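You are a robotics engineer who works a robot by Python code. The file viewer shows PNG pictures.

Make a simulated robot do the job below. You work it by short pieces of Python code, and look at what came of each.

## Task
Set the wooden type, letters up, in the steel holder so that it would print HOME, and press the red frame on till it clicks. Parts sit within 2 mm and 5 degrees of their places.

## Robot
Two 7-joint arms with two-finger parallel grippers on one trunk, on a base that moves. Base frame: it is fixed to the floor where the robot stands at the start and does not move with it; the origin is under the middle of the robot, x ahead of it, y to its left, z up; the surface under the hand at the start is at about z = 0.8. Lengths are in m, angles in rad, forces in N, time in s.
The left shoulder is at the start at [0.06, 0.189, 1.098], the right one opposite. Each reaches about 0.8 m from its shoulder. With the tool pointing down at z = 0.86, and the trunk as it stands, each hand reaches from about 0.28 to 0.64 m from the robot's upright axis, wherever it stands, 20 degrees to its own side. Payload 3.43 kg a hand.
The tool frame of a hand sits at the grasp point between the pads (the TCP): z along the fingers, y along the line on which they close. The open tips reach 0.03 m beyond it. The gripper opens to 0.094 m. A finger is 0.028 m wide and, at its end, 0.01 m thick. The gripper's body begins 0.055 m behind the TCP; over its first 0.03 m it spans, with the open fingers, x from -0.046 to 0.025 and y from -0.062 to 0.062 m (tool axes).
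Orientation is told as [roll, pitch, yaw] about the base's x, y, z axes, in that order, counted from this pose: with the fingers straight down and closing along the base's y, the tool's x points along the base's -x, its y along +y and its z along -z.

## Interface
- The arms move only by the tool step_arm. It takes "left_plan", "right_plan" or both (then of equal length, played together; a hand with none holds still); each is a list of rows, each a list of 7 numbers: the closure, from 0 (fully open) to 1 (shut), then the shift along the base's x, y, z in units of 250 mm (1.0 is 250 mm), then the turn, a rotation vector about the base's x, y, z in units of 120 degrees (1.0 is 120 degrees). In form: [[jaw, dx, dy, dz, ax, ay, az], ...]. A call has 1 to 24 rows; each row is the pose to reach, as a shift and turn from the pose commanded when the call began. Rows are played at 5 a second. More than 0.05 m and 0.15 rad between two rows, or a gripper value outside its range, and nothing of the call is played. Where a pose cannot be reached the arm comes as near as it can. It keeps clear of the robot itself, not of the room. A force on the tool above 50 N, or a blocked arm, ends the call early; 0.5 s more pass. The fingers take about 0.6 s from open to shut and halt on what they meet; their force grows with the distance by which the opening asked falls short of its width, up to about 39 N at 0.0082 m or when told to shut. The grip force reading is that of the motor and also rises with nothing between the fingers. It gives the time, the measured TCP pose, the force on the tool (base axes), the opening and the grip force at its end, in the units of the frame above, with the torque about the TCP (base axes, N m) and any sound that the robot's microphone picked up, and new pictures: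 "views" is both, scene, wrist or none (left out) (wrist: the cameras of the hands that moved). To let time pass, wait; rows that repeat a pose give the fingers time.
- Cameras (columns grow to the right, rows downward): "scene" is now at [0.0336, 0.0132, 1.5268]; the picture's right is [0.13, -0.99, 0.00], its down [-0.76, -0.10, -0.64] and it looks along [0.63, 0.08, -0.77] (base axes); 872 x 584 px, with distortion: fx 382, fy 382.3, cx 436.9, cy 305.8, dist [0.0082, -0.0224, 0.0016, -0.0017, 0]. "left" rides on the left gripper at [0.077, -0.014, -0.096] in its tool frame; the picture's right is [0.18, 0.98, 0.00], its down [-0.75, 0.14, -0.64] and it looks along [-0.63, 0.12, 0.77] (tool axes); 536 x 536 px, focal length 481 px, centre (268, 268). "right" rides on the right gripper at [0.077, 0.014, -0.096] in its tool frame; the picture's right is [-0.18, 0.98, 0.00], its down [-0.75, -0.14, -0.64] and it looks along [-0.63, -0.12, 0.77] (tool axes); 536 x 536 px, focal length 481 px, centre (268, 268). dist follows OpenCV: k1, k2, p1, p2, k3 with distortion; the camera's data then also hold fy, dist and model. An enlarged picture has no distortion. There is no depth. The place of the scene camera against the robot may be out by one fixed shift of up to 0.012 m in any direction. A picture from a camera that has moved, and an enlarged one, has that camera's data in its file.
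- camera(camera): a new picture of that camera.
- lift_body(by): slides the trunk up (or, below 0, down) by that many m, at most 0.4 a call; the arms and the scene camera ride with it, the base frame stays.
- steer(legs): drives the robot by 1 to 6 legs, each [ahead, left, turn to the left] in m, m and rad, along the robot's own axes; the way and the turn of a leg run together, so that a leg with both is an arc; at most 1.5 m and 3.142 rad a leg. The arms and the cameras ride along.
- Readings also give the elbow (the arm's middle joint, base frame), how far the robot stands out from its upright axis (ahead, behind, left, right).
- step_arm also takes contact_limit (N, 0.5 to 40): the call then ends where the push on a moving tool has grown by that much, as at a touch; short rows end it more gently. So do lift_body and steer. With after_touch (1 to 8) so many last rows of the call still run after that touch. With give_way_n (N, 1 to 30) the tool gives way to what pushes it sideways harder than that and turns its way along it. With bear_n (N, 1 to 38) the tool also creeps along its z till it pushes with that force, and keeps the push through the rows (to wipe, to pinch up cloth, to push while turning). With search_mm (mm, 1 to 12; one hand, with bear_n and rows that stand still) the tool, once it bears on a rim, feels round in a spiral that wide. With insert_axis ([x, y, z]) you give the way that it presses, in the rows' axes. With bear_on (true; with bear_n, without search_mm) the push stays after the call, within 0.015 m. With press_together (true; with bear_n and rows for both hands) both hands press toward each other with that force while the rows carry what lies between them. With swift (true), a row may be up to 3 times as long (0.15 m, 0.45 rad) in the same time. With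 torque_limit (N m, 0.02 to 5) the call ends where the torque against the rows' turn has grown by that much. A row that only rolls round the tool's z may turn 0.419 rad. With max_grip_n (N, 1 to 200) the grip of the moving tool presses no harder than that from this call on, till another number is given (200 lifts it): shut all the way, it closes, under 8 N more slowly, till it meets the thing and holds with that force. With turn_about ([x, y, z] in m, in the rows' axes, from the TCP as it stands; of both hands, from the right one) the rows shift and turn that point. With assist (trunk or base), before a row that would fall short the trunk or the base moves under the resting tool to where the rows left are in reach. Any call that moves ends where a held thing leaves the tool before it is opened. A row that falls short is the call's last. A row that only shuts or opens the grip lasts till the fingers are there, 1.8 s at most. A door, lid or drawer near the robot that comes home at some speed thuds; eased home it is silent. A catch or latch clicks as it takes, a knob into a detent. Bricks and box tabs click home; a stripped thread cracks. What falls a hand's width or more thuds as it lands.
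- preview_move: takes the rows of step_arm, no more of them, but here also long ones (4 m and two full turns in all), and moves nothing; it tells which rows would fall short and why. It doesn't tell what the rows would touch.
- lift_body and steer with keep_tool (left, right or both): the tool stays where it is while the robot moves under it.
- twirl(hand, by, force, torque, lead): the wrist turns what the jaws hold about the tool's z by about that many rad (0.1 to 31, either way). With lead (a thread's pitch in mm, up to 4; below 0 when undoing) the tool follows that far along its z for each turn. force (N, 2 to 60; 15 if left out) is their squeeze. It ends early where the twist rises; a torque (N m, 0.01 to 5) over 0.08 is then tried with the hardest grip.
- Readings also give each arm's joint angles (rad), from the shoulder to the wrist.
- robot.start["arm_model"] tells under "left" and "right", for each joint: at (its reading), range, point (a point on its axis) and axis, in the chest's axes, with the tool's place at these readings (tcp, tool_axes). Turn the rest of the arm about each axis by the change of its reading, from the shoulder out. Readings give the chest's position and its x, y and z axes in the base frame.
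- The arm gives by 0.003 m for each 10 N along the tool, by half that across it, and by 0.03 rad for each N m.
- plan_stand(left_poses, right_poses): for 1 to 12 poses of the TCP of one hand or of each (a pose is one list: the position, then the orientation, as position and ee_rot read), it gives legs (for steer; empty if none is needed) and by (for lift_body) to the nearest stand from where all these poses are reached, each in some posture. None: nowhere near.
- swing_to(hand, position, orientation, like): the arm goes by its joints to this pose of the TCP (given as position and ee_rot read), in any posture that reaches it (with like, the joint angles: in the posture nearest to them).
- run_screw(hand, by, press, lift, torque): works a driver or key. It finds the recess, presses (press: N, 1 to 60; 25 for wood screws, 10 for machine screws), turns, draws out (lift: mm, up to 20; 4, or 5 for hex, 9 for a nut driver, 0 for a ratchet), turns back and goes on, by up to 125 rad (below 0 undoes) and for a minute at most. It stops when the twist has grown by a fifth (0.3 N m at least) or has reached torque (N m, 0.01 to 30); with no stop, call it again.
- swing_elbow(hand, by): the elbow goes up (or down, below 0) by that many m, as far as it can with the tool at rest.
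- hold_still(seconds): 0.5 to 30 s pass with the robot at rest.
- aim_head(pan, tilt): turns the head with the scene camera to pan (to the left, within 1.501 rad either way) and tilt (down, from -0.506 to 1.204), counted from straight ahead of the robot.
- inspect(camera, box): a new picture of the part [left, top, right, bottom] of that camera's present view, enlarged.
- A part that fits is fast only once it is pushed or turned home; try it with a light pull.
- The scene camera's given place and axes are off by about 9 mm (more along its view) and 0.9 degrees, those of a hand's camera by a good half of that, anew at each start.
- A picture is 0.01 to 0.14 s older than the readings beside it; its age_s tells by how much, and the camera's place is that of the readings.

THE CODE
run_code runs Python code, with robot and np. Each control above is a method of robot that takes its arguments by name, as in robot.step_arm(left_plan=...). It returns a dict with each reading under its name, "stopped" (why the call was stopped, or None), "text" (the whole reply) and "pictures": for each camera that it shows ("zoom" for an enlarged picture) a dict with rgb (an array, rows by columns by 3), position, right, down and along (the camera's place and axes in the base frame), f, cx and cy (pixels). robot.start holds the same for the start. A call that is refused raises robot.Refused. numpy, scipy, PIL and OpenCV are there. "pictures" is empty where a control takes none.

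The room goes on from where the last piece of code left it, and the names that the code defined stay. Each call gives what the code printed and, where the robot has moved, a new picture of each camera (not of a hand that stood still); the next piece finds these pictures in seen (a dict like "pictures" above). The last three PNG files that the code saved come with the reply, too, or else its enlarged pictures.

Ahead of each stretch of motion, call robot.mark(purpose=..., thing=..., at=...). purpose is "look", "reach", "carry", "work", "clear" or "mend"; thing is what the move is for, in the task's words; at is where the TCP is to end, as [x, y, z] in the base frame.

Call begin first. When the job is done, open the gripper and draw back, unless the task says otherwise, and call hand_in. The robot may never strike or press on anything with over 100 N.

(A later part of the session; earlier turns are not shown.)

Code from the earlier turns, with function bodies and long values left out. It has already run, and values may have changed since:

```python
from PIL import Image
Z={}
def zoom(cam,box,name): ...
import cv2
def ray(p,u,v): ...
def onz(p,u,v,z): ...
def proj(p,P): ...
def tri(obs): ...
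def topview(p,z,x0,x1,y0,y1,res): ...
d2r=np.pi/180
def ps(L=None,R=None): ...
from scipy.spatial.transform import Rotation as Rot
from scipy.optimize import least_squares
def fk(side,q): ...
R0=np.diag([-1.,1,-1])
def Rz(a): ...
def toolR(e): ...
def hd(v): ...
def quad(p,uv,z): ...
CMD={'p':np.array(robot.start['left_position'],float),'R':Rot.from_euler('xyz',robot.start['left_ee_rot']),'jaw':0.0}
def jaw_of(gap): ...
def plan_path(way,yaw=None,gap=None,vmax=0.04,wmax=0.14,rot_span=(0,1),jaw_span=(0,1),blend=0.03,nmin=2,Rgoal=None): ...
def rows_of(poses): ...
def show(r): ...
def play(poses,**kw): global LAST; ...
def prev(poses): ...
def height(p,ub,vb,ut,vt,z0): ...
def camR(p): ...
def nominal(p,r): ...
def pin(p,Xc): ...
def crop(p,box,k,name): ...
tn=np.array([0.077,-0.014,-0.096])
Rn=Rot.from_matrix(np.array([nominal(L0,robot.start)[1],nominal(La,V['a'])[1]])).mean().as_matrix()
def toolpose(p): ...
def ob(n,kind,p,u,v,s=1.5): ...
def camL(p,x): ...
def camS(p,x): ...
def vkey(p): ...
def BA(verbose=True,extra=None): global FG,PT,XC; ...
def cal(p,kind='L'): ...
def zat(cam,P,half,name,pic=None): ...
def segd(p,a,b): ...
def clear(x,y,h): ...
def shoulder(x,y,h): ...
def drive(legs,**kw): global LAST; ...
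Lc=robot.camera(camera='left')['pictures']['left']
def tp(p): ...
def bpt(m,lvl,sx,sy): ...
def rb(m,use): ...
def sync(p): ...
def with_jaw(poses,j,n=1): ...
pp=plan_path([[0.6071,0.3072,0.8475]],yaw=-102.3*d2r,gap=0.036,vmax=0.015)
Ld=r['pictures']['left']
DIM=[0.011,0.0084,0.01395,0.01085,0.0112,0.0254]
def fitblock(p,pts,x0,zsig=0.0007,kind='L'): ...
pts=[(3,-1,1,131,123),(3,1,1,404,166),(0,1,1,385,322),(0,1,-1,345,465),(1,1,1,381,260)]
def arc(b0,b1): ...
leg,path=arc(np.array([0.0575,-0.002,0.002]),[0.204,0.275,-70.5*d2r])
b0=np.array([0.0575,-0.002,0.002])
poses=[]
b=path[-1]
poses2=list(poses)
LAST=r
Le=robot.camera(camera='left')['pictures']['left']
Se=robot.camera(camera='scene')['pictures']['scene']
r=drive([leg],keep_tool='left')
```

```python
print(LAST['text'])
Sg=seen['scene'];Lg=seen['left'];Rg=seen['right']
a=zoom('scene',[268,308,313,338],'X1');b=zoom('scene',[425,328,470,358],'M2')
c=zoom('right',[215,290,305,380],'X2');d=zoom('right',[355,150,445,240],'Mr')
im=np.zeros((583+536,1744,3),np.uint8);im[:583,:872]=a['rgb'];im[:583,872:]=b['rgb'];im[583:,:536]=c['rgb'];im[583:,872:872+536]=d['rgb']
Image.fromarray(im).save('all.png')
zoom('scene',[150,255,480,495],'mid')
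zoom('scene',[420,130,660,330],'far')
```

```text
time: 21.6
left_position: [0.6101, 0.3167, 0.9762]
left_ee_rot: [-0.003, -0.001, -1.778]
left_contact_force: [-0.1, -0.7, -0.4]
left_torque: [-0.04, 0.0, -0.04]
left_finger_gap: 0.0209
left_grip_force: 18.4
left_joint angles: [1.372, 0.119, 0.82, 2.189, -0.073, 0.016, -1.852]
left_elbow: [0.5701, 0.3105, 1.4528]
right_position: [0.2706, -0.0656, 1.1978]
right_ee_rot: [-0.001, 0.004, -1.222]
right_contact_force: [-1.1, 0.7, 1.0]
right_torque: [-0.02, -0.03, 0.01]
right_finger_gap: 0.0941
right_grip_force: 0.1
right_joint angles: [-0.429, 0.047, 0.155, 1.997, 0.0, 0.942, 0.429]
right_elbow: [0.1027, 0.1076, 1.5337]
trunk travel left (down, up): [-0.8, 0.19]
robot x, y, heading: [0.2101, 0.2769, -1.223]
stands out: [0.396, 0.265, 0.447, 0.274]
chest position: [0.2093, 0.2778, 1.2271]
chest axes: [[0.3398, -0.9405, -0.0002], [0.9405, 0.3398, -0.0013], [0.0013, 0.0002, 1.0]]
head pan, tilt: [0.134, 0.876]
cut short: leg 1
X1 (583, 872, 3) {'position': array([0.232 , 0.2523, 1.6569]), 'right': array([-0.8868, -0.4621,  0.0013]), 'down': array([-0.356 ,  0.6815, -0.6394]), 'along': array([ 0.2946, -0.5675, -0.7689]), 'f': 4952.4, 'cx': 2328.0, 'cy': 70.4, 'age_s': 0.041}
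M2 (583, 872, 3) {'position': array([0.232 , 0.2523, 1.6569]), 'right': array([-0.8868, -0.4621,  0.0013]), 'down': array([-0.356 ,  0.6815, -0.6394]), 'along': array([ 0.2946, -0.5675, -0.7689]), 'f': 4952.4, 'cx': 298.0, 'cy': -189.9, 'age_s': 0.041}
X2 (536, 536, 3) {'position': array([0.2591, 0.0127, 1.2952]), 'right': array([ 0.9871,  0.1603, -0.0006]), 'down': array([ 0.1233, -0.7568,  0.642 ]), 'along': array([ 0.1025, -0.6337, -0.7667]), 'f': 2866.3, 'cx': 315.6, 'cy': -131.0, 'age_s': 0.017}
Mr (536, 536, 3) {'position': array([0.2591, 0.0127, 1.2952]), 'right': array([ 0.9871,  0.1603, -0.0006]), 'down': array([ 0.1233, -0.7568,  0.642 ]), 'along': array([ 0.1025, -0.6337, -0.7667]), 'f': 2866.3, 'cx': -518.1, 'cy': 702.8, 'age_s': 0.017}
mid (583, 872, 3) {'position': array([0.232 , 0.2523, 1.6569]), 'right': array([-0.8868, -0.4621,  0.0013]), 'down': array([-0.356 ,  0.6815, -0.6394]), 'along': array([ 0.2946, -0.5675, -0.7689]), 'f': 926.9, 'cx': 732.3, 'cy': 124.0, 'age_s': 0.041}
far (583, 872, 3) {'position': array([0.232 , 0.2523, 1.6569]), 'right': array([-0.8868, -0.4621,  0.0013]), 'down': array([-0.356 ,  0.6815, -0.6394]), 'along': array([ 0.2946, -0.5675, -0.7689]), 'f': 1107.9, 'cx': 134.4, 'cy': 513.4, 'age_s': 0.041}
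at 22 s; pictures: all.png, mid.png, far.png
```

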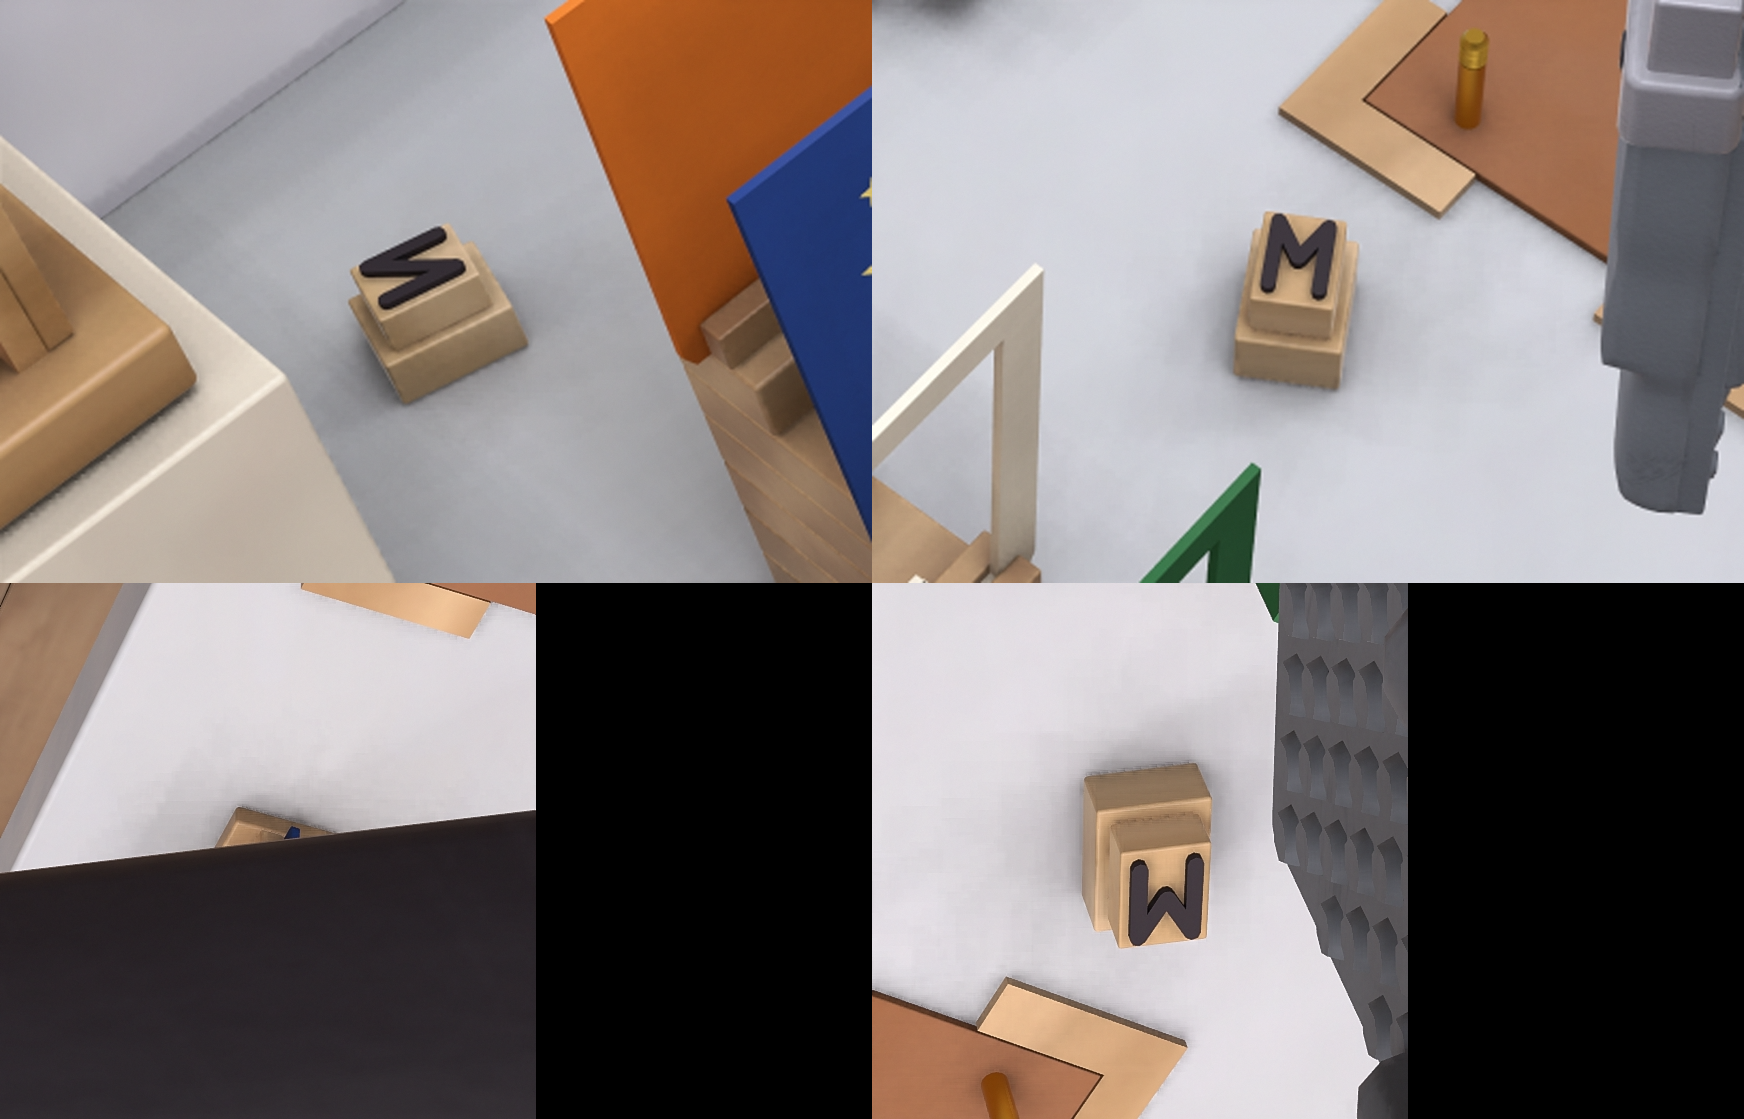

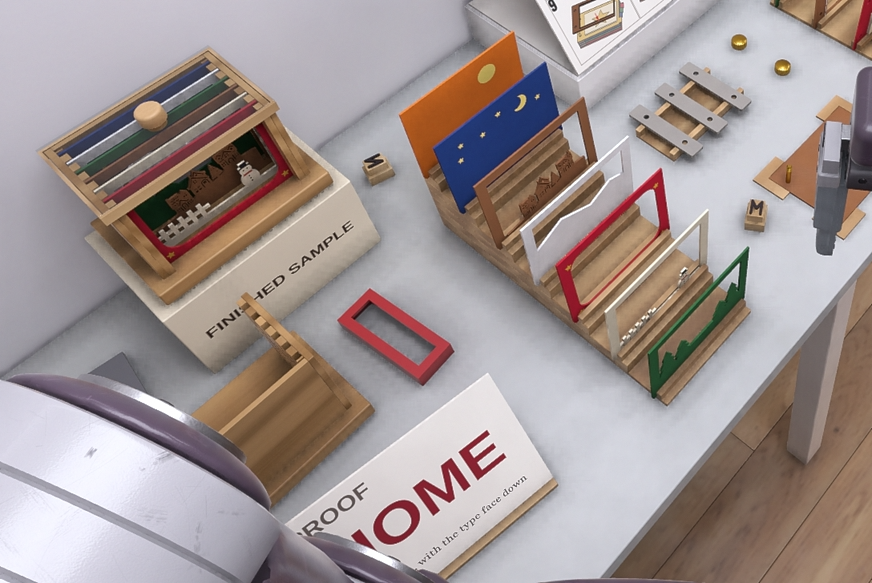

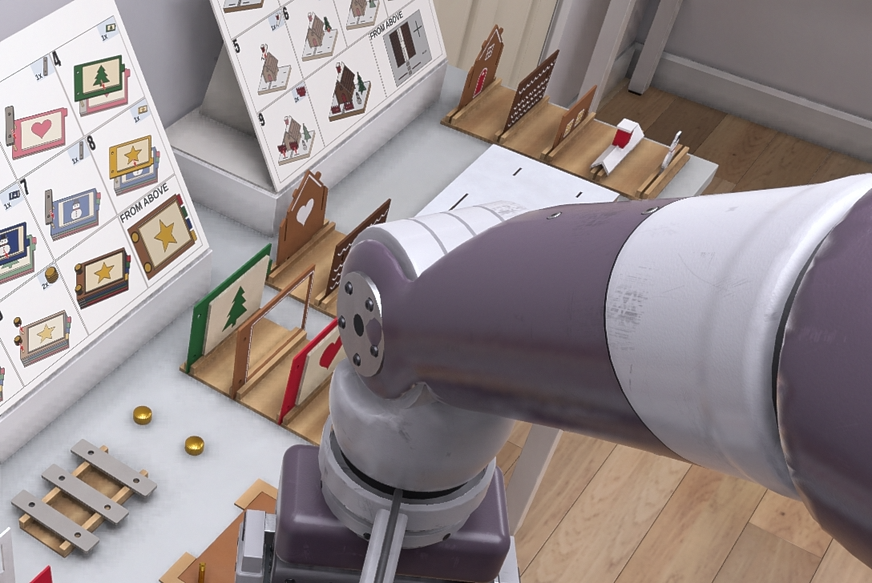

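```python
h1=cal(Z['h'],'S');h2=cal(Z['h2'],'S')
print('wall back',tri([(h1,369,158),(h2,365,266)]),onz(h2,365,266,0.925),onz(h2,410,283,0.925))
print('ped corner',tri([(h1,782,181),(h2,811,275)]),onz(h2,811,275,0.91))
zr=0.817
Hq=quad(h2,[(220,269),(580,398),(649,309)],zr)
sl=[[(242,265),(324,293),(374,222),(300,197)],[(496,354),(573,383),(627,313),(549,286)]]
for s in sl: quad(h2,s,zr)
print([onz(h2,u,v,zr) for u,v in [(300,197),(374,222),(382,226),(457,253),(465,256),(541,283),(549,286),(627,313)]])
print('plate',height(h2,608,542,608,524,0.80),height(h2,580,425,580,398,0.806))
sm=cal(Z['sample'],'S')
print('sample top',height(sm,506,368,510,347,0.91),[onz(sm,u,v,1.05) for u,v in [(269,141),(323,58),(561,100),(521,188)]],[onz(sm,u,v,0.91) for u,v in [(233,320),(512,380),(565,263)]])
z1=cal(Z['z1'],'S');print('box top',[onz(z1,u,v,0.925) for u,v in [(331,246),(392,157),(611,204),(563,296)]])
print('back edge',[onz(z1,u,v,0.80) for u,v in [(188,67),(545,141),(40,235)]])
tp(Lg)
print('card check',onz(cal(Lg),209,165,PT['cb'][2]),PT['cb'],onz(cal(Z['Og2']),43,80,PT['cb'][2]))
```

```text
wall back (array([0.8308, 0.2438, 0.9243]), [0.00032657893246676635, 0.0003265789324668761]) [0.8301 0.2439 0.925 ] [0.826  0.2327 0.925 ]
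ped corner (array([0.8612, 0.1472, 0.9042]), [0.00020728404586686338, 0.00020728404586691944]) [0.8552 0.1463 0.91  ]
c [0.9217 0.2442 0.817 ] [(np.float64(106.6), np.float64(-108.8)), (np.float64(35.7), np.float64(-19.3)), (np.float64(112.8), np.float64(89.7))]
c [0.9454 0.2943 0.817 ] [(np.float64(24.5), np.float64(-107.8)), (np.float64(28.6), np.float64(-14.7)), (np.float64(22.4), np.float64(72.1)), (np.float64(28.6), np.float64(161.0))]
c [0.9211 0.2234 0.817 ] [(np.float64(22.7), np.float64(-109.9)), (np.float64(28.1), np.float64(-19.1)), (np.float64(22.9), np.float64(71.6)), (np.float64(27.5), np.float64(161.3))]
[array([0.9625, 0.3008, 0.817 ]), array([0.9557, 0.2795, 0.817 ]), array([0.9544, 0.2771, 0.817 ]), array([0.9469, 0.2557, 0.817 ]), array([0.9461, 0.2534, 0.817 ]), array([0.9387, 0.232 , 0.817 ]), array([0.9379, 0.2297, 0.817 ]), array([0.9306, 0.208 , 0.817 ])]
plate (array([0.8666, 0.2026, 0.8   ]), array([0.8667, 0.2022, 0.8066])) (array([0.9002, 0.2154, 0.806 ]), array([0.9003, 0.2148, 0.8157]))
sample top (array([ 0.8253, -0.0391,  0.91  ]), array([ 0.8252, -0.0396,  0.9269])) [array([0.842, 0.119, 1.05 ]), array([0.9444, 0.0973, 1.05  ]), array([ 0.9112, -0.0536,  1.05  ]), array([ 0.8101, -0.0311,  1.05  ])] [array([0.8535, 0.1451, 0.91  ]), array([ 0.8134, -0.0433,  0.91  ]), array([ 0.9475, -0.0772,  0.91  ])]
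box top [array([0.7346, 0.2612, 0.925 ]), array([0.8284, 0.2423, 0.925 ]), array([0.7976, 0.0931, 0.925 ]), array([0.7068, 0.1118, 0.925 ])]
back edge [array([1.0957, 0.4885, 0.8   ]), array([1.0302, 0.1715, 0.8   ]), array([0.8655, 0.5344, 0.8   ])]
tool [0.6106 0.3165 0.9759] rpy deg [  -0.0809    0.0538 -101.9105] cmd [0.6071 0.3072 0.8475]
card check [0.5708 0.2671 0.8109] [0.5699 0.2653 0.8109] [0.5713 0.2644 0.8109]
at 22 s; pictures: none, as the robot has not moved
```

```python
robot.mark(purpose="look",thing="steel holder",at=[0.610,0.317,0.976])
r=robot.aim_head(pan=1.1,tilt=0.95);LAST=r
HC=np.array([0.9326,0.2587]);HH=-18.8*d2r;PITCH=0.025
def slot(i): return HC+(2.5-i)*PITCH*np.array([-np.sin(HH),np.cos(HH)])
sync(Lg)
robot.mark(purpose="carry",thing="wooden type O",at=[*slot(3),0.853])
pp=plan_path([[0.80,0.305,0.99],[*(slot(3)+[-0.01,0.005]),0.98],[*slot(3),0.925]],yaw=HH-np.pi/2,blend=0.05);prev(pp)
r=play(pp,views='wrist')
Lh=r['pictures']['left'];tp(Lh)
zoom('left',[150,0,410,260],'Hh')
```

```text
11 every row is in reach
{'time': 25.9, 'stopped': None, 'left_position': [0.9273, 0.2469, 0.9248], 'left_ee_rot': [0.0, -0.002, -1.898], 'left_contact_force': [0.5, -0.1, 0.6], 'left_torque': [0.02, 0.02, 0.01], 'left_finger_gap': 0.0209, 'left_grip_force': 19.1, 'left_joint angles': [1.15, 1.176, 0.119, 1.075, 0.005, 0.771, -1.827], 'chest position': [0.2104, 0.2772, 1.2311]}
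  > left joints allow a turn about the tool's z of: [1.047, -4.712]
  err mm [-1.2717  0.0331 -0.2   ]
tool [0.9282 0.2446 0.9262] rpy deg [  -0.198    -0.2162 -108.6173] cmd [0.9286 0.2469 0.925 ]
Hh (536, 536, 3) {'position': array([0.9399, 0.3223, 1.022 ]), 'right': array([ 0.9904, -0.1387, -0.0039]), 'down': array([-0.1037, -0.7583,  0.6436]), 'along': array([-0.0922, -0.6369, -0.7654]), 'f': 992.2, 'cx': 243.3, 'cy': 552.5, 'age_s': 0.039}
at 26 s; pictures: scene, left, Hh.png
```

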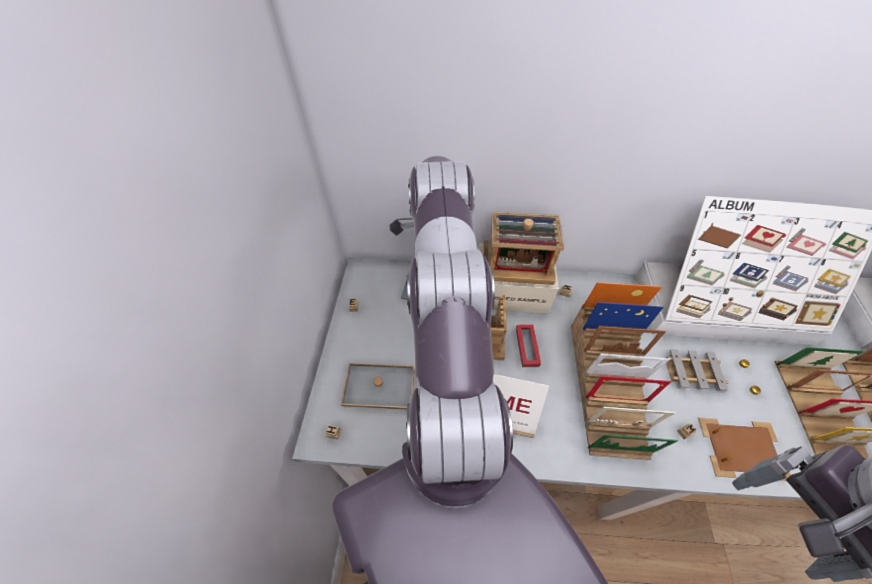

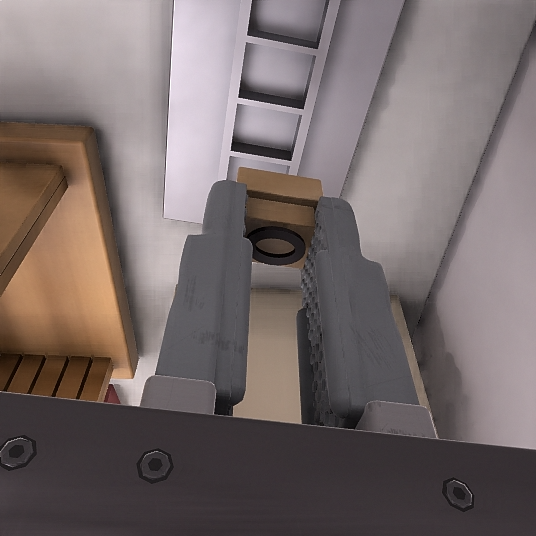

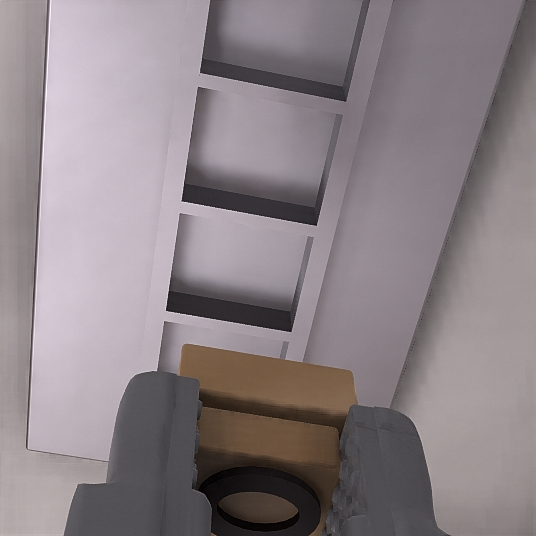

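```python
from scipy.ndimage import map_coordinates,gaussian_filter1d
def edgepts(p,a,b,w=6,n=12,lo=0.12,hi=0.88,pol=0,chan=None):
    g=p['rgb'].astype(float).mean(2) if chan is None else chan(p['rgb'].astype(float))
    a=np.array(a,float);b=np.array(b,float);t=(b-a)/np.linalg.norm(b-a);nn=np.array([-t[1],t[0]])
    ss=np.arange(-w-3,w+3.01,0.25);out=[]
    for f in np.linspace(lo,hi,n):
        c=a+f*(b-a)
        if not (4<c[0]<g.shape[1]-5 and 4<c[1]<g.shape[0]-5): continue
        prof=np.mean([map_coordinates(g,[(c[1]+k*t[1])+ss*nn[1],(c[0]+k*t[0])+ss*nn[0]],order=1,mode='nearest') for k in range(-3,4)],0)
        d=gaussian_filter1d(prof,3,order=1);d=np.abs(d) if pol==0 else d*pol
        d[np.abs(ss)>w]=-1;i=np.argmax(d);out.append(c+ss[i]*nn)
    return np.array(out)
def line(P):
    P=np.array(P)
    for _ in range(3):
        c=P.mean(0);n=np.linalg.svd(P-c)[2][1];e=np.abs((P-c)@n);k=e<=max(0.5,2.5*np.median(e));P=P[k]
    c=P.mean(0);n=np.linalg.svd(P-c)[2][1]
    return np.r_[n,-n@c]
def refquad(p,uv,w=5,**kw):
    ls=[line(edgepts(p,uv[i],uv[(i+1)%4],w,**kw)) for i in range(4)]
    out=[]
    for i in range(4):
        x=np.cross(ls[i-1],ls[i]);out.append(x[:2]/x[2])
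    return np.array(out)
def rezoom(p,q,uv): return (np.array(uv,float)-[p['cx'],p['cy']])/p['f']*q['f']+[q['cx'],q['cy']]
def draw(p,polys,name,k=2):
    im=cv2.resize(p['rgb'],None,fx=k,fy=k,interpolation=cv2.INTER_CUBIC)
    for i,P in enumerate(polys):
        cv2.polylines(im,[np.round(((np.array(P)+0.5)*k-0.5)*16).astype(np.int32)],True,[(0,255,0),(255,0,0),(0,200,255),(255,255,0)][i%4],1,cv2.LINE_AA,4)
    Image.fromarray(im).save(name+'.png')
q=zoom('left',[200,25,345,170],'Hh2')
s2=refquad(q,rezoom(Z['Hh'],q,[(198,86),(343,113),(317,225),(181,200)]))
s3=refquad(q,rezoom(Z['Hh'],q,[(179,212),(314,237),(292,332),(166,310)]))
print(s2,s3)
for z in (0.812,0.816):
    quad(cal(q),s2,z);quad(cal(q),s3,z)
draw(q,[s2,s3],'ov')
```

```text
Hh2 (536, 536, 3) {'position': array([0.9399, 0.3223, 1.022 ]), 'right': array([ 0.9904, -0.1387, -0.0039]), 'down': array([-0.1037, -0.7583,  0.6436]), 'along': array([-0.0922, -0.6369, -0.7654]), 'f': 1779.1, 'cx': 251.4, 'cy': 898.3, 'age_s': 0.039}
[[169.5647  62.588 ]
 [429.8781 113.1634]
 [382.7401 312.4405]
 [139.9621 267.8122]] [[136.8897 289.0815]
 [377.9326 332.2561]
 [337.4968 502.9274]
 [111.9854 464.6923]]
c [0.9309 0.2625 0.812 ] [(np.float64(29.6), np.float64(-18.4)), (np.float64(23.4), np.float64(-108.5)), (np.float64(29.6), np.float64(161.4)), (np.float64(23.3), np.float64(71.5))]
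c [0.9227 0.2379 0.812 ] [(np.float64(29.6), np.float64(-18.4)), (np.float64(23.3), np.float64(-108.5)), (np.float64(29.6), np.float64(161.5)), (np.float64(23.3), np.float64(71.6))]
c [0.9311 0.2638 0.816 ] [(np.float64(29.0), np.float64(-18.4)), (np.float64(22.9), np.float64(-108.5)), (np.float64(29.1), np.float64(161.4)), (np.float64(22.9), np.float64(71.5))]
c [0.923  0.2397 0.816 ] [(np.float64(29.1), np.float64(-18.4)), (np.float64(22.9), np.float64(-108.5)), (np.float64(29.0), np.float64(161.5)), (np.float64(22.9), np.float64(71.6))]
at 26 s; pictures: Hh2.png, ov.png
```

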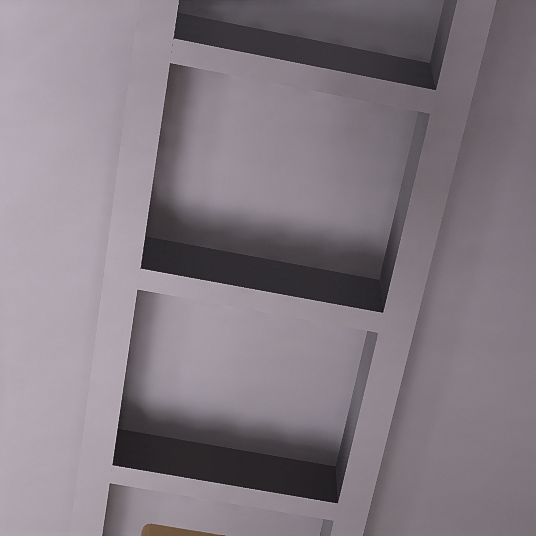

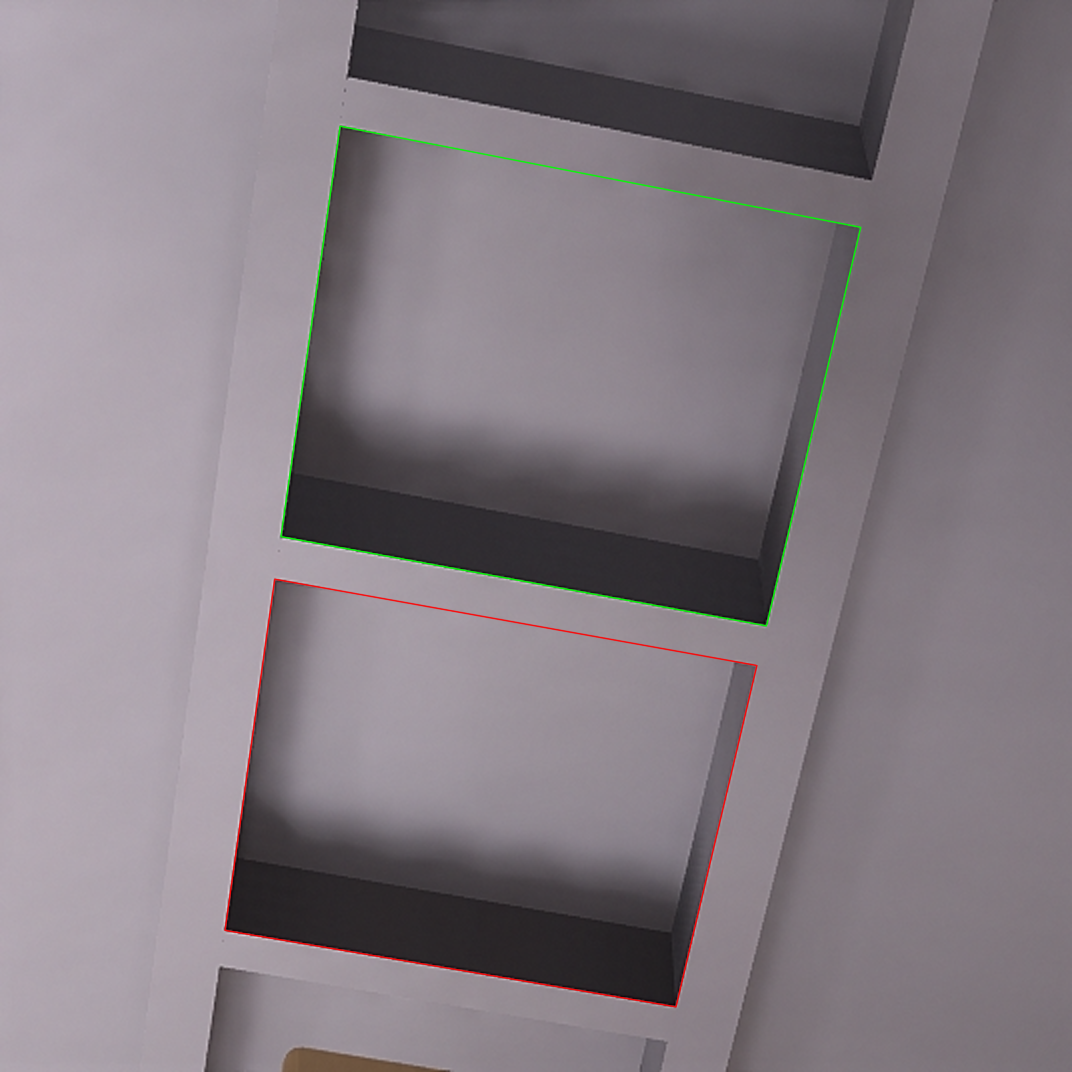

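```python
HH=-18.5*d2r
sync(Lh)
r=play(plan_path([[0.9233,0.2402,0.869]],yaw=HH-np.pi/2-0.3*d2r,vmax=0.02),views='wrist')
Li=r['pictures']['left'];tp(Li)
q=zoom('left',[190,70,370,250],'Hi')
def slotpoly(c,z,a=0.0146,b=0.01155): return np.array([np.r_[c,z]+Rz(HH)@[sx*a,sy*b,0] for sx,sy in [(-1,1),(1,1),(1,-1),(-1,-1)]])
q2=zoom('left',[200,0,380,180],'Hi2')
g=proj(cal(q2),slotpoly([0.931,0.2632],0.814))
t2=refquad(q2,g,w=12);print(g,t2)
draw(q2,[g,t2],'ov')
```

```text
{'time': 27.2, 'stopped': None, 'left_position': [0.9229, 0.2405, 0.868], 'left_ee_rot': [0.003, 0.004, -1.895], 'left_contact_force': [0.3, 0.5, 0.1], 'left_torque': [-0.01, -0.01, 0.02], 'left_finger_gap': 0.0209, 'left_grip_force': 18.6, 'left_joint angles': [1.136, 1.306, 0.136, 0.997, -0.009, 0.698, -1.801], 'chest position': [0.2107, 0.2773, 1.2311]}
  > left joints allow a turn about the tool's z of: [1.222, -4.712]
  err mm [-0.4  0.3 -1. ]
tool [0.924  0.2404 0.8677] rpy deg [   0.1192    0.2545 -108.6561] cmd [0.9233 0.2402 0.869 ]
Hi (536, 536, 3) {'position': array([0.935 , 0.3175, 0.964 ]), 'right': array([ 0.9902, -0.1394,  0.0031]), 'down': array([-0.1092, -0.7621,  0.6381]), 'along': array([-0.0866, -0.6323, -0.7699]), 'f': 1433.2, 'cx': 232.3, 'cy': 589.6, 'age_s': 0.023}
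Hi2 (536, 536, 3) {'position': array([0.935 , 0.3175, 0.964 ]), 'right': array([ 0.9902, -0.1394,  0.0031]), 'down': array([-0.1092, -0.7621,  0.6381]), 'along': array([-0.0866, -0.6323, -0.7699]), 'f': 1433.2, 'cx': 202.5, 'cy': 798.0, 'age_s': 0.023}
[[141.8806 243.1277]
 [415.9146 293.636 ]
 [361.2677 488.8318]
 [110.7743 446.887 ]] [[148.7285 232.1877]
 [425.881  283.2709]
 [369.6672 480.9237]
 [115.0136 447.1056]]
at 27 s; pictures: scene, left, Hi.png, Hi2.png, ov.png
```

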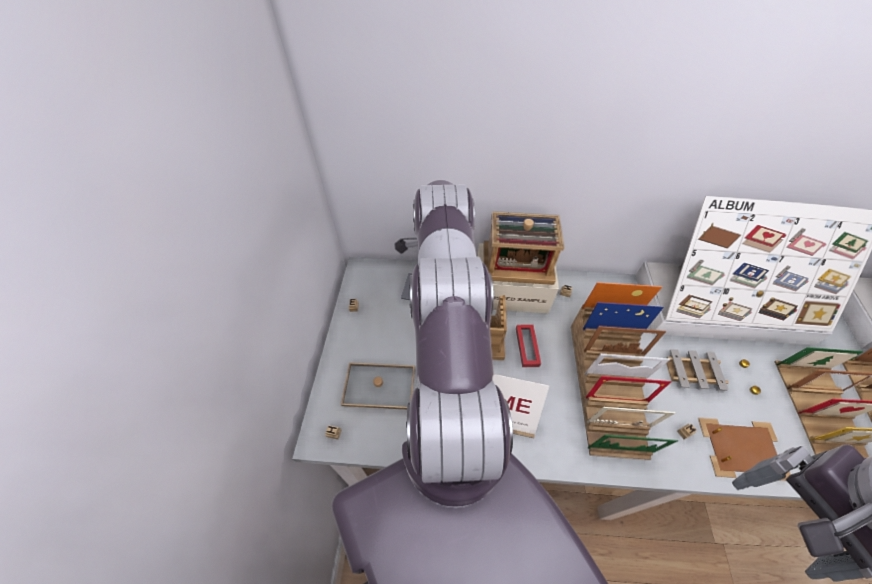

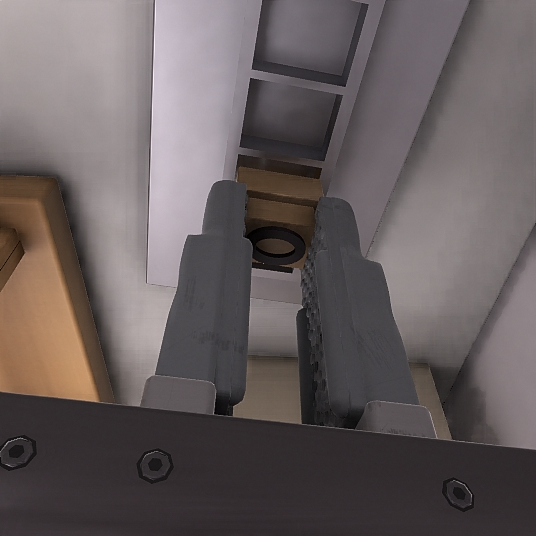

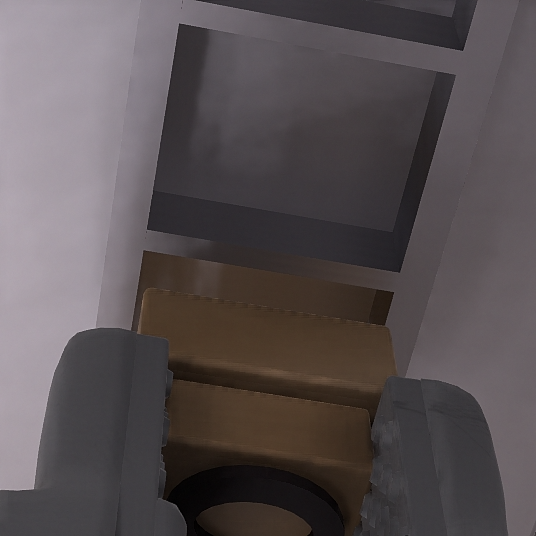

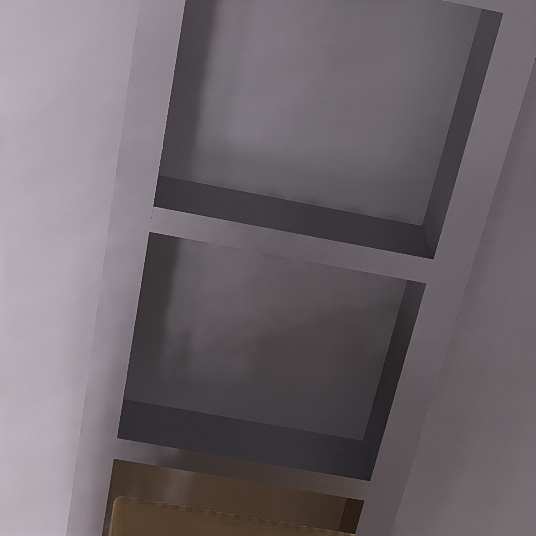

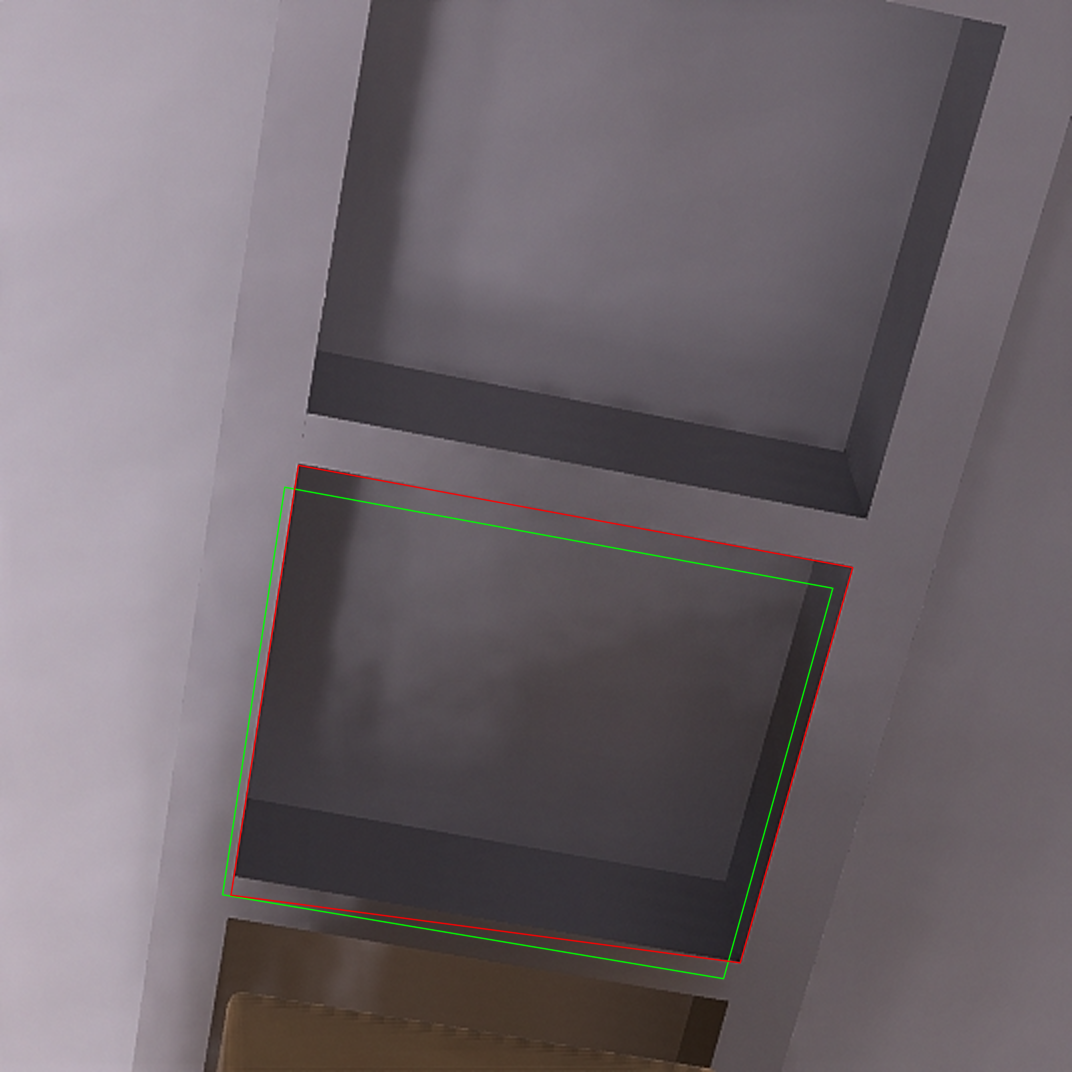

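```python
def toolcam(p):
    """camera expressed in a level frame fixed to the tool: X = tool y (closing), Y = tool x (camera side), Z up, origin TCP"""
    A=np.array([[0,1,0],[1,0,0],[0,0,-1.]])
    Rc=A@Rn@Rot.from_rotvec(XC[3:6]).as_matrix();q=dict(p);q.update(position=A@(tn+XC[:3]),right=Rc[:,0],down=Rc[:,1],along=Rc[:,2]);return q
t2=refquad(q2,[(149,232),(426,283),(370,481),(117,438)],w=3)
for z in (0.812,0.814,0.816): quad(cal(q2),t2,z);quad(cal(Z['Hh2']),s2,z)
q3=zoom('left',[232,130,332,230],'Hi3')
im=np.clip(q3['rgb'].astype(float)*2,0,255).astype(np.uint8);Image.fromarray(cv2.resize(im,None,fx=2,fy=2,interpolation=cv2.INTER_CUBIC)).save('Hi3.png')
```

```text
c [0.9319 0.2633 0.812 ] [(np.float64(29.8), np.float64(-18.6)), (np.float64(23.5), np.float64(-108.5)), (np.float64(29.8), np.float64(161.4)), (np.float64(23.5), np.float64(71.4))]
c [0.9309 0.2625 0.812 ] [(np.float64(29.6), np.float64(-18.4)), (np.float64(23.4), np.float64(-108.5)), (np.float64(29.6), np.float64(161.4)), (np.float64(23.3), np.float64(71.5))]
c [0.932  0.2642 0.814 ] [(np.float64(29.4), np.float64(-18.6)), (np.float64(23.2), np.float64(-108.5)), (np.float64(29.4), np.float64(161.4)), (np.float64(23.2), np.float64(71.4))]
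c [0.931  0.2631 0.814 ] [(np.float64(29.3), np.float64(-18.4)), (np.float64(23.2), np.float64(-108.5)), (np.float64(29.3), np.float64(161.4)), (np.float64(23.1), np.float64(71.5))]
c [0.932  0.2651 0.816 ] [(np.float64(29.0), np.float64(-18.6)), (np.float64(22.9), np.float64(-108.5)), (np.float64(29.0), np.float64(161.4)), (np.float64(22.9), np.float64(71.4))]
c [0.9311 0.2638 0.816 ] [(np.float64(29.0), np.float64(-18.4)), (np.float64(22.9), np.float64(-108.5)), (np.float64(29.1), np.float64(161.4)), (np.float64(22.9), np.float64(71.5))]
Hi3 (536, 536, 3) {'position': array([0.935 , 0.3175, 0.964 ]), 'right': array([ 0.9902, -0.1394,  0.0031]), 'down': array([-0.1092, -0.7621,  0.6381]), 'along': array([-0.0866, -0.6323, -0.7699]), 'f': 2579.7, 'cx': 193.0, 'cy': 739.7, 'age_s': 0.023}
at 27 s; pictures: Hi3.png
```

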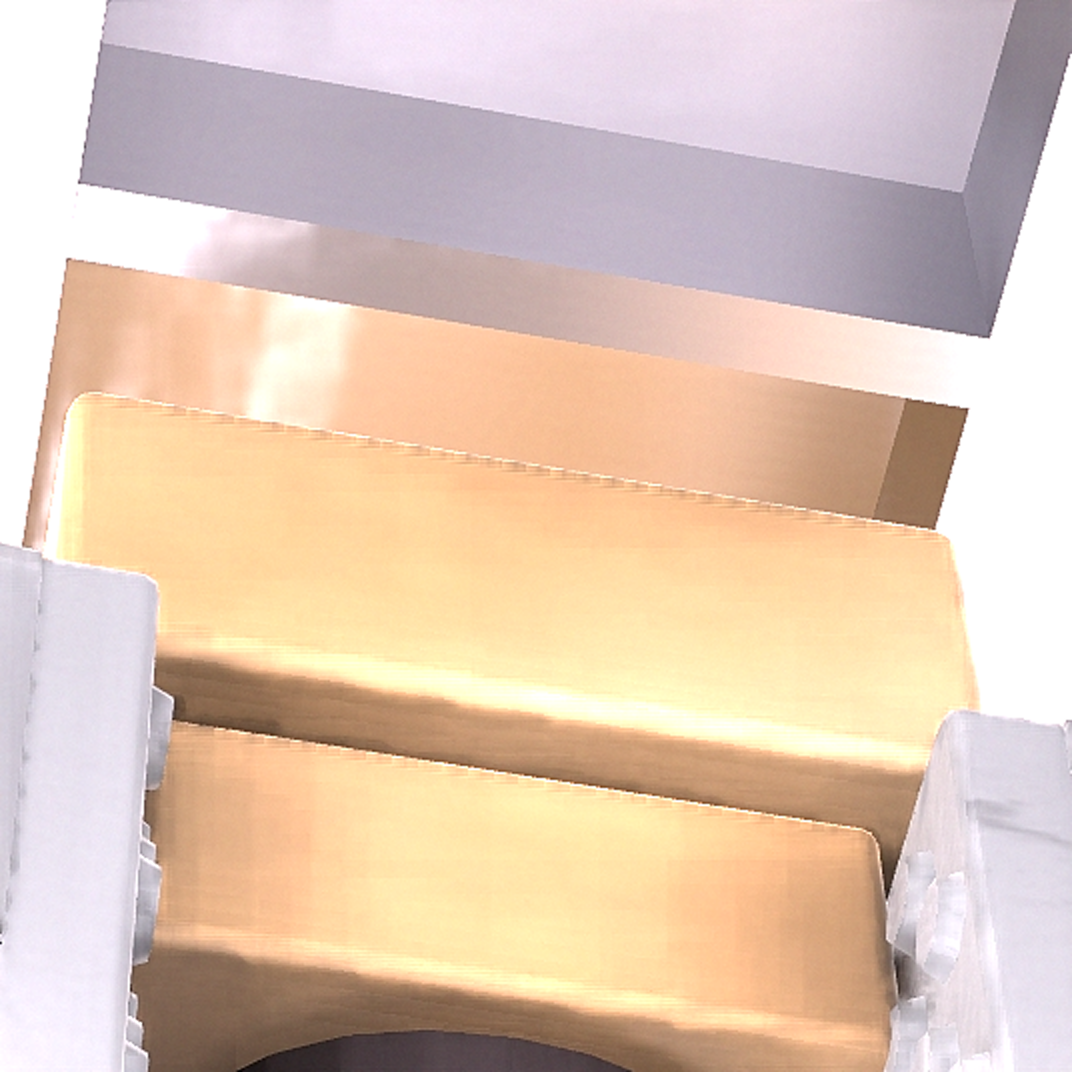

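```python
tc=toolcam(q3)
for zb in (-0.046,-0.047,-0.048,-0.049):
    a=onz(tc,71/2-.25,387/2-.25,zb);b=onz(tc,950/2-.25,531/2-.25,zb);print('block',zb,1000*a,1000*b,1000*np.linalg.norm(a-b),hd(b-a))
for zs in (-0.052,-0.053,-0.054,-0.055):
    a=onz(tc,68/2-.25,258/2-.25,zs);b=onz(tc,969/2-.25,409/2-.25,zs);print('slot',zs,1000*a,1000*b,1000*np.linalg.norm(a-b),hd(b-a))
print('depth',height(tc,990/2,338/2,963/2,192/2,-0.053))
```

```text
block -0.046 [-14.1999  10.3597 -46.    ] [ 13.4202  10.4618 -46.    ] 27.62025752709264 0.21187475918569307
block -0.047 [-14.1727   9.8183 -47.    ] [ 13.6421   9.9211 -47.    ] 27.815007718144788 0.21187475918569057
block -0.048 [-14.1456   9.2769 -48.    ] [ 13.864    9.3805 -48.    ] 28.00975790919694 0.21187475918568807
block -0.049 [-14.1185   8.7355 -49.    ] [ 14.0858   8.8398 -49.    ] 28.204508100249086 0.2118747591856856
slot -0.052 [-14.77    11.5308 -52.    ] [ 14.2395  11.6085 -52.    ] 29.009596497399396 0.1535466927163432
slot -0.053 [-14.7479  11.0193 -53.    ] [ 14.4579  11.0975 -53.    ] 29.20584061213552 0.15354669271636634
slot -0.054 [-14.7257  10.5077 -54.    ] [ 14.6763  10.5865 -54.    ] 29.40208472687164 0.15354669271633514
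slot -0.055 [-14.7035   9.9962 -55.    ] [ 14.8947  10.0756 -55.    ] 29.598328841607756 0.1535466927163312
depth (array([ 0.0145,  0.0136, -0.053 ]), array([ 0.0145,  0.0136, -0.0632]))
at 27 s; pictures: none, as the robot has not moved
```

```python
def lower(dX,dY,dz,lim=3.0,step=0.003,**kw):
    d=Rz(HH)@[dX,dY,0];n=max(2,int(np.ceil(abs(dz)/step)))
    poses=[(CMD['jaw'],CMD['p']+d+[0,0,dz*(i+1)/n],CMD['R'],CMD['yaw']) for i in range(n)]
    if np.linalg.norm(d)>0.0004: poses=[(CMD['jaw'],CMD['p']+d+[0,0,-0.0005],CMD['R'],CMD['yaw'])]+poses
    r=play(poses,contact_limit=lim,views='wrist',**kw);tp(r['pictures']['left']);return r
def bright(box,name,g=1.8):
    q=zoom('left',box,name)
    im=np.clip(255*(q['rgb']/255.)**(1/g),0,255).astype(np.uint8);Image.fromarray(cv2.resize(im,None,fx=2,fy=2,interpolation=cv2.INTER_CUBIC)).save(name+'.png');return q
CMD['p']=toolpose(Li)[0]
r=lower(0.0002,0,-0.019)
q4=bright([232,130,332,230],'Hj')
```

```text
{'time': 28.3, 'stopped': "stopped in row 3 (left hand): the force on the tool changed by as much as was asked; the commanded pose now lies on the row's line, as far along as the tool got", 'left_position': [0.9243, 0.2413, 0.8651], 'left_ee_rot': [0.002, 0.004, -1.895], 'left_contact_force': [0.0, 0.2, 1.9], 'left_torque': [0.0, -0.02, 0.0], 'left_finger_gap': 0.0209, 'left_grip_force': 19.1, 'left_joint angles': [1.134, 1.316, 0.134, 0.988, -0.009, 0.698, -1.801], 'chest position': [0.2104, 0.2772, 1.2311]}
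  > left joints allow a turn about the tool's z of: [1.222, -4.712]
  > stopped in row 3 (left hand): the force on the tool changed by as much as was asked; the commanded pose now lies on the row's line, as far along as the tool got
STOPPED
tool [0.9237 0.2398 0.8647] rpy deg [   0.0484    0.2793 -108.768 ] cmd [0.9243 0.2413 0.8651]
Hj (536, 536, 3) {'position': array([0.935 , 0.3168, 0.9611]), 'right': array([ 0.99  , -0.1413,  0.0019]), 'down': array([-0.1101, -0.7624,  0.6376]), 'along': array([-0.0886, -0.6315, -0.7703]), 'f': 2579.7, 'cx': 193.0, 'cy': 739.7, 'age_s': 0.016}
at 28 s; pictures: scene, Hj.png
```

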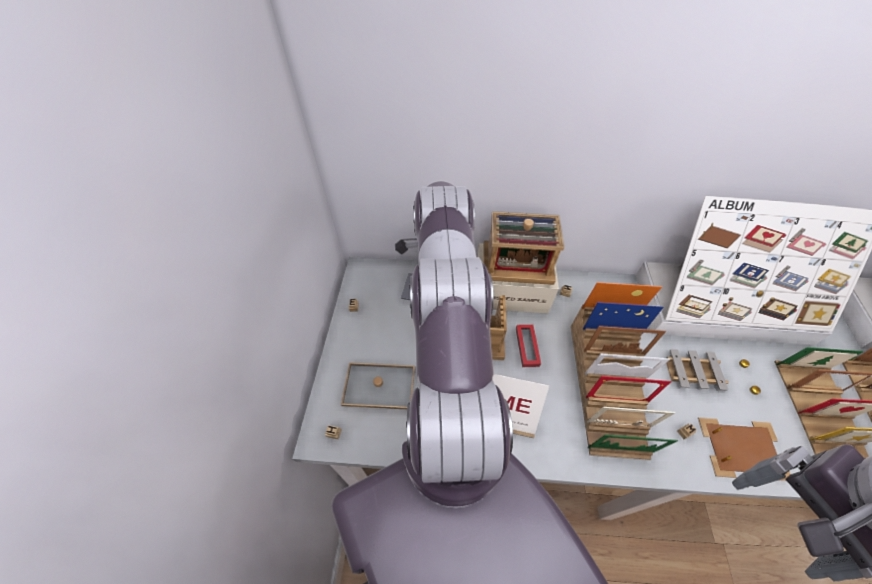

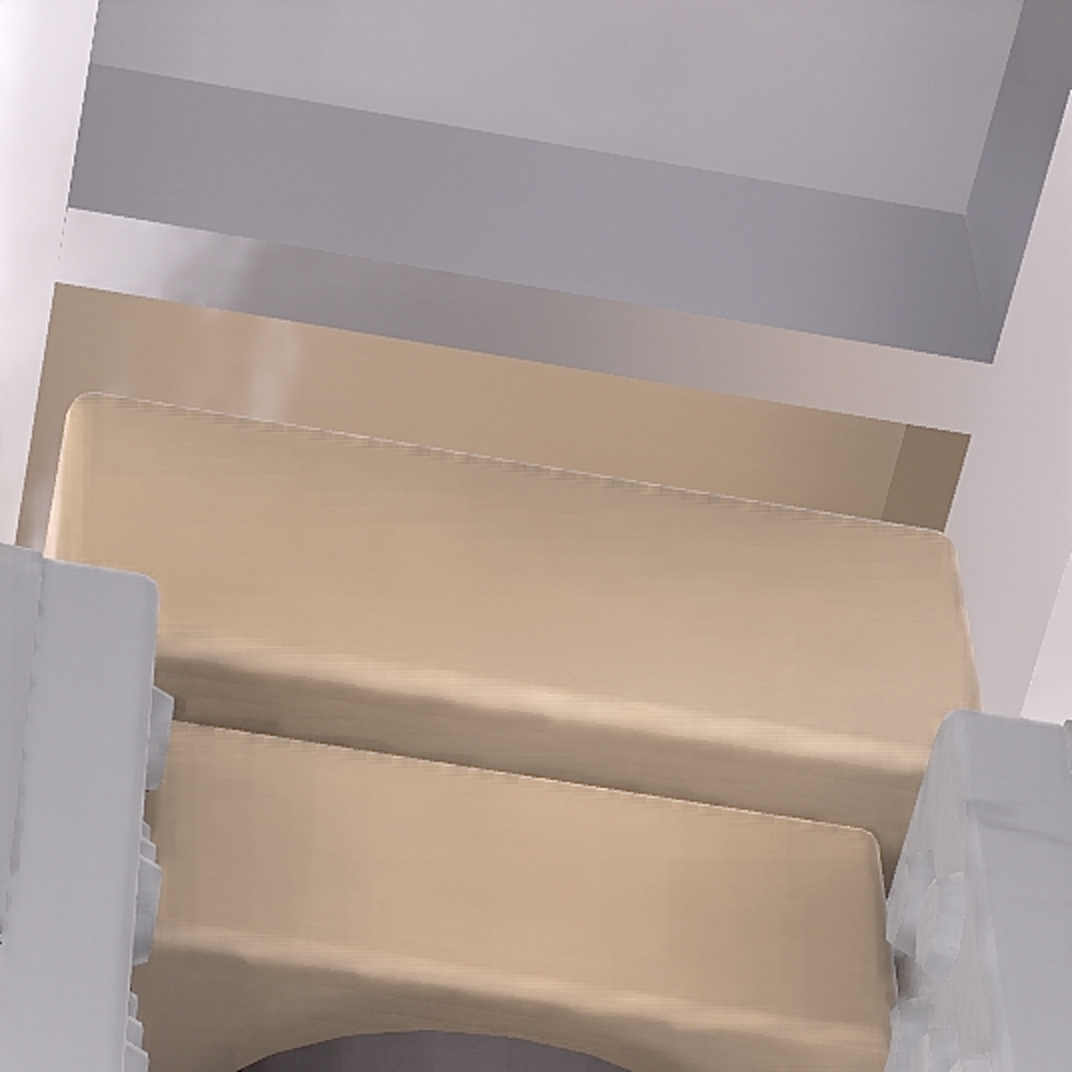

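```python
r=robot.hold_still(seconds=0.5);show(r)
tc=toolcam(q4)
for zs in (-0.0467,-0.048,-0.050,-0.051):
    a=onz(tc,55/2-.25,282/2-.25,zs);b=onz(tc,971/2-.25,435/2-.25,zs);print('slot',zs,1000*a,1000*b,1000*np.linalg.norm(a-b),hd(b-a))
bright([130,60,430,360],'Hj2')
```

```text
{'time': 28.8, 'stopped': None, 'left_position': [0.9248, 0.2409, 0.8655], 'left_ee_rot': [0.002, 0.005, -1.899], 'left_contact_force': [0.0, 0.5, 0.8], 'left_torque': [-0.03, 0.01, -0.02], 'left_finger_gap': 0.0209, 'left_grip_force': 19.1, 'left_joint angles': [1.136, 1.318, 0.133, 0.984, -0.007, 0.702, -1.806], 'chest position': [0.2104, 0.2772, 1.2311]}
slot -0.0467 [-15.1611  13.385  -46.7   ] [ 13.3691  13.461  -46.7   ] 28.53034006088175 0.15253278344671567
slot -0.048 [-15.1348  12.7123 -48.    ] [ 13.6557  12.7889 -48.    ] 28.790572958396364 0.15253278344673765
slot -0.05 [-15.0943  11.6772 -50.    ] [ 14.0965  11.7549 -50.    ] 29.19093126226499 0.152532783446756
slot -0.051 [-15.074   11.1597 -51.    ] [ 14.317   11.2379 -51.    ] 29.391110414199304 0.15253278344672444
Hj2 (536, 536, 3) {'position': array([0.936 , 0.3189, 0.9609]), 'right': array([ 0.9896, -0.1441,  0.0032]), 'down': array([-0.1128, -0.7609,  0.639 ]), 'along': array([-0.0897, -0.6326, -0.7692]), 'f': 859.9, 'cx': 246.6, 'cy': 371.6, 'age_s': 0.026}
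at 29 s; pictures: scene, Hj2.png
```

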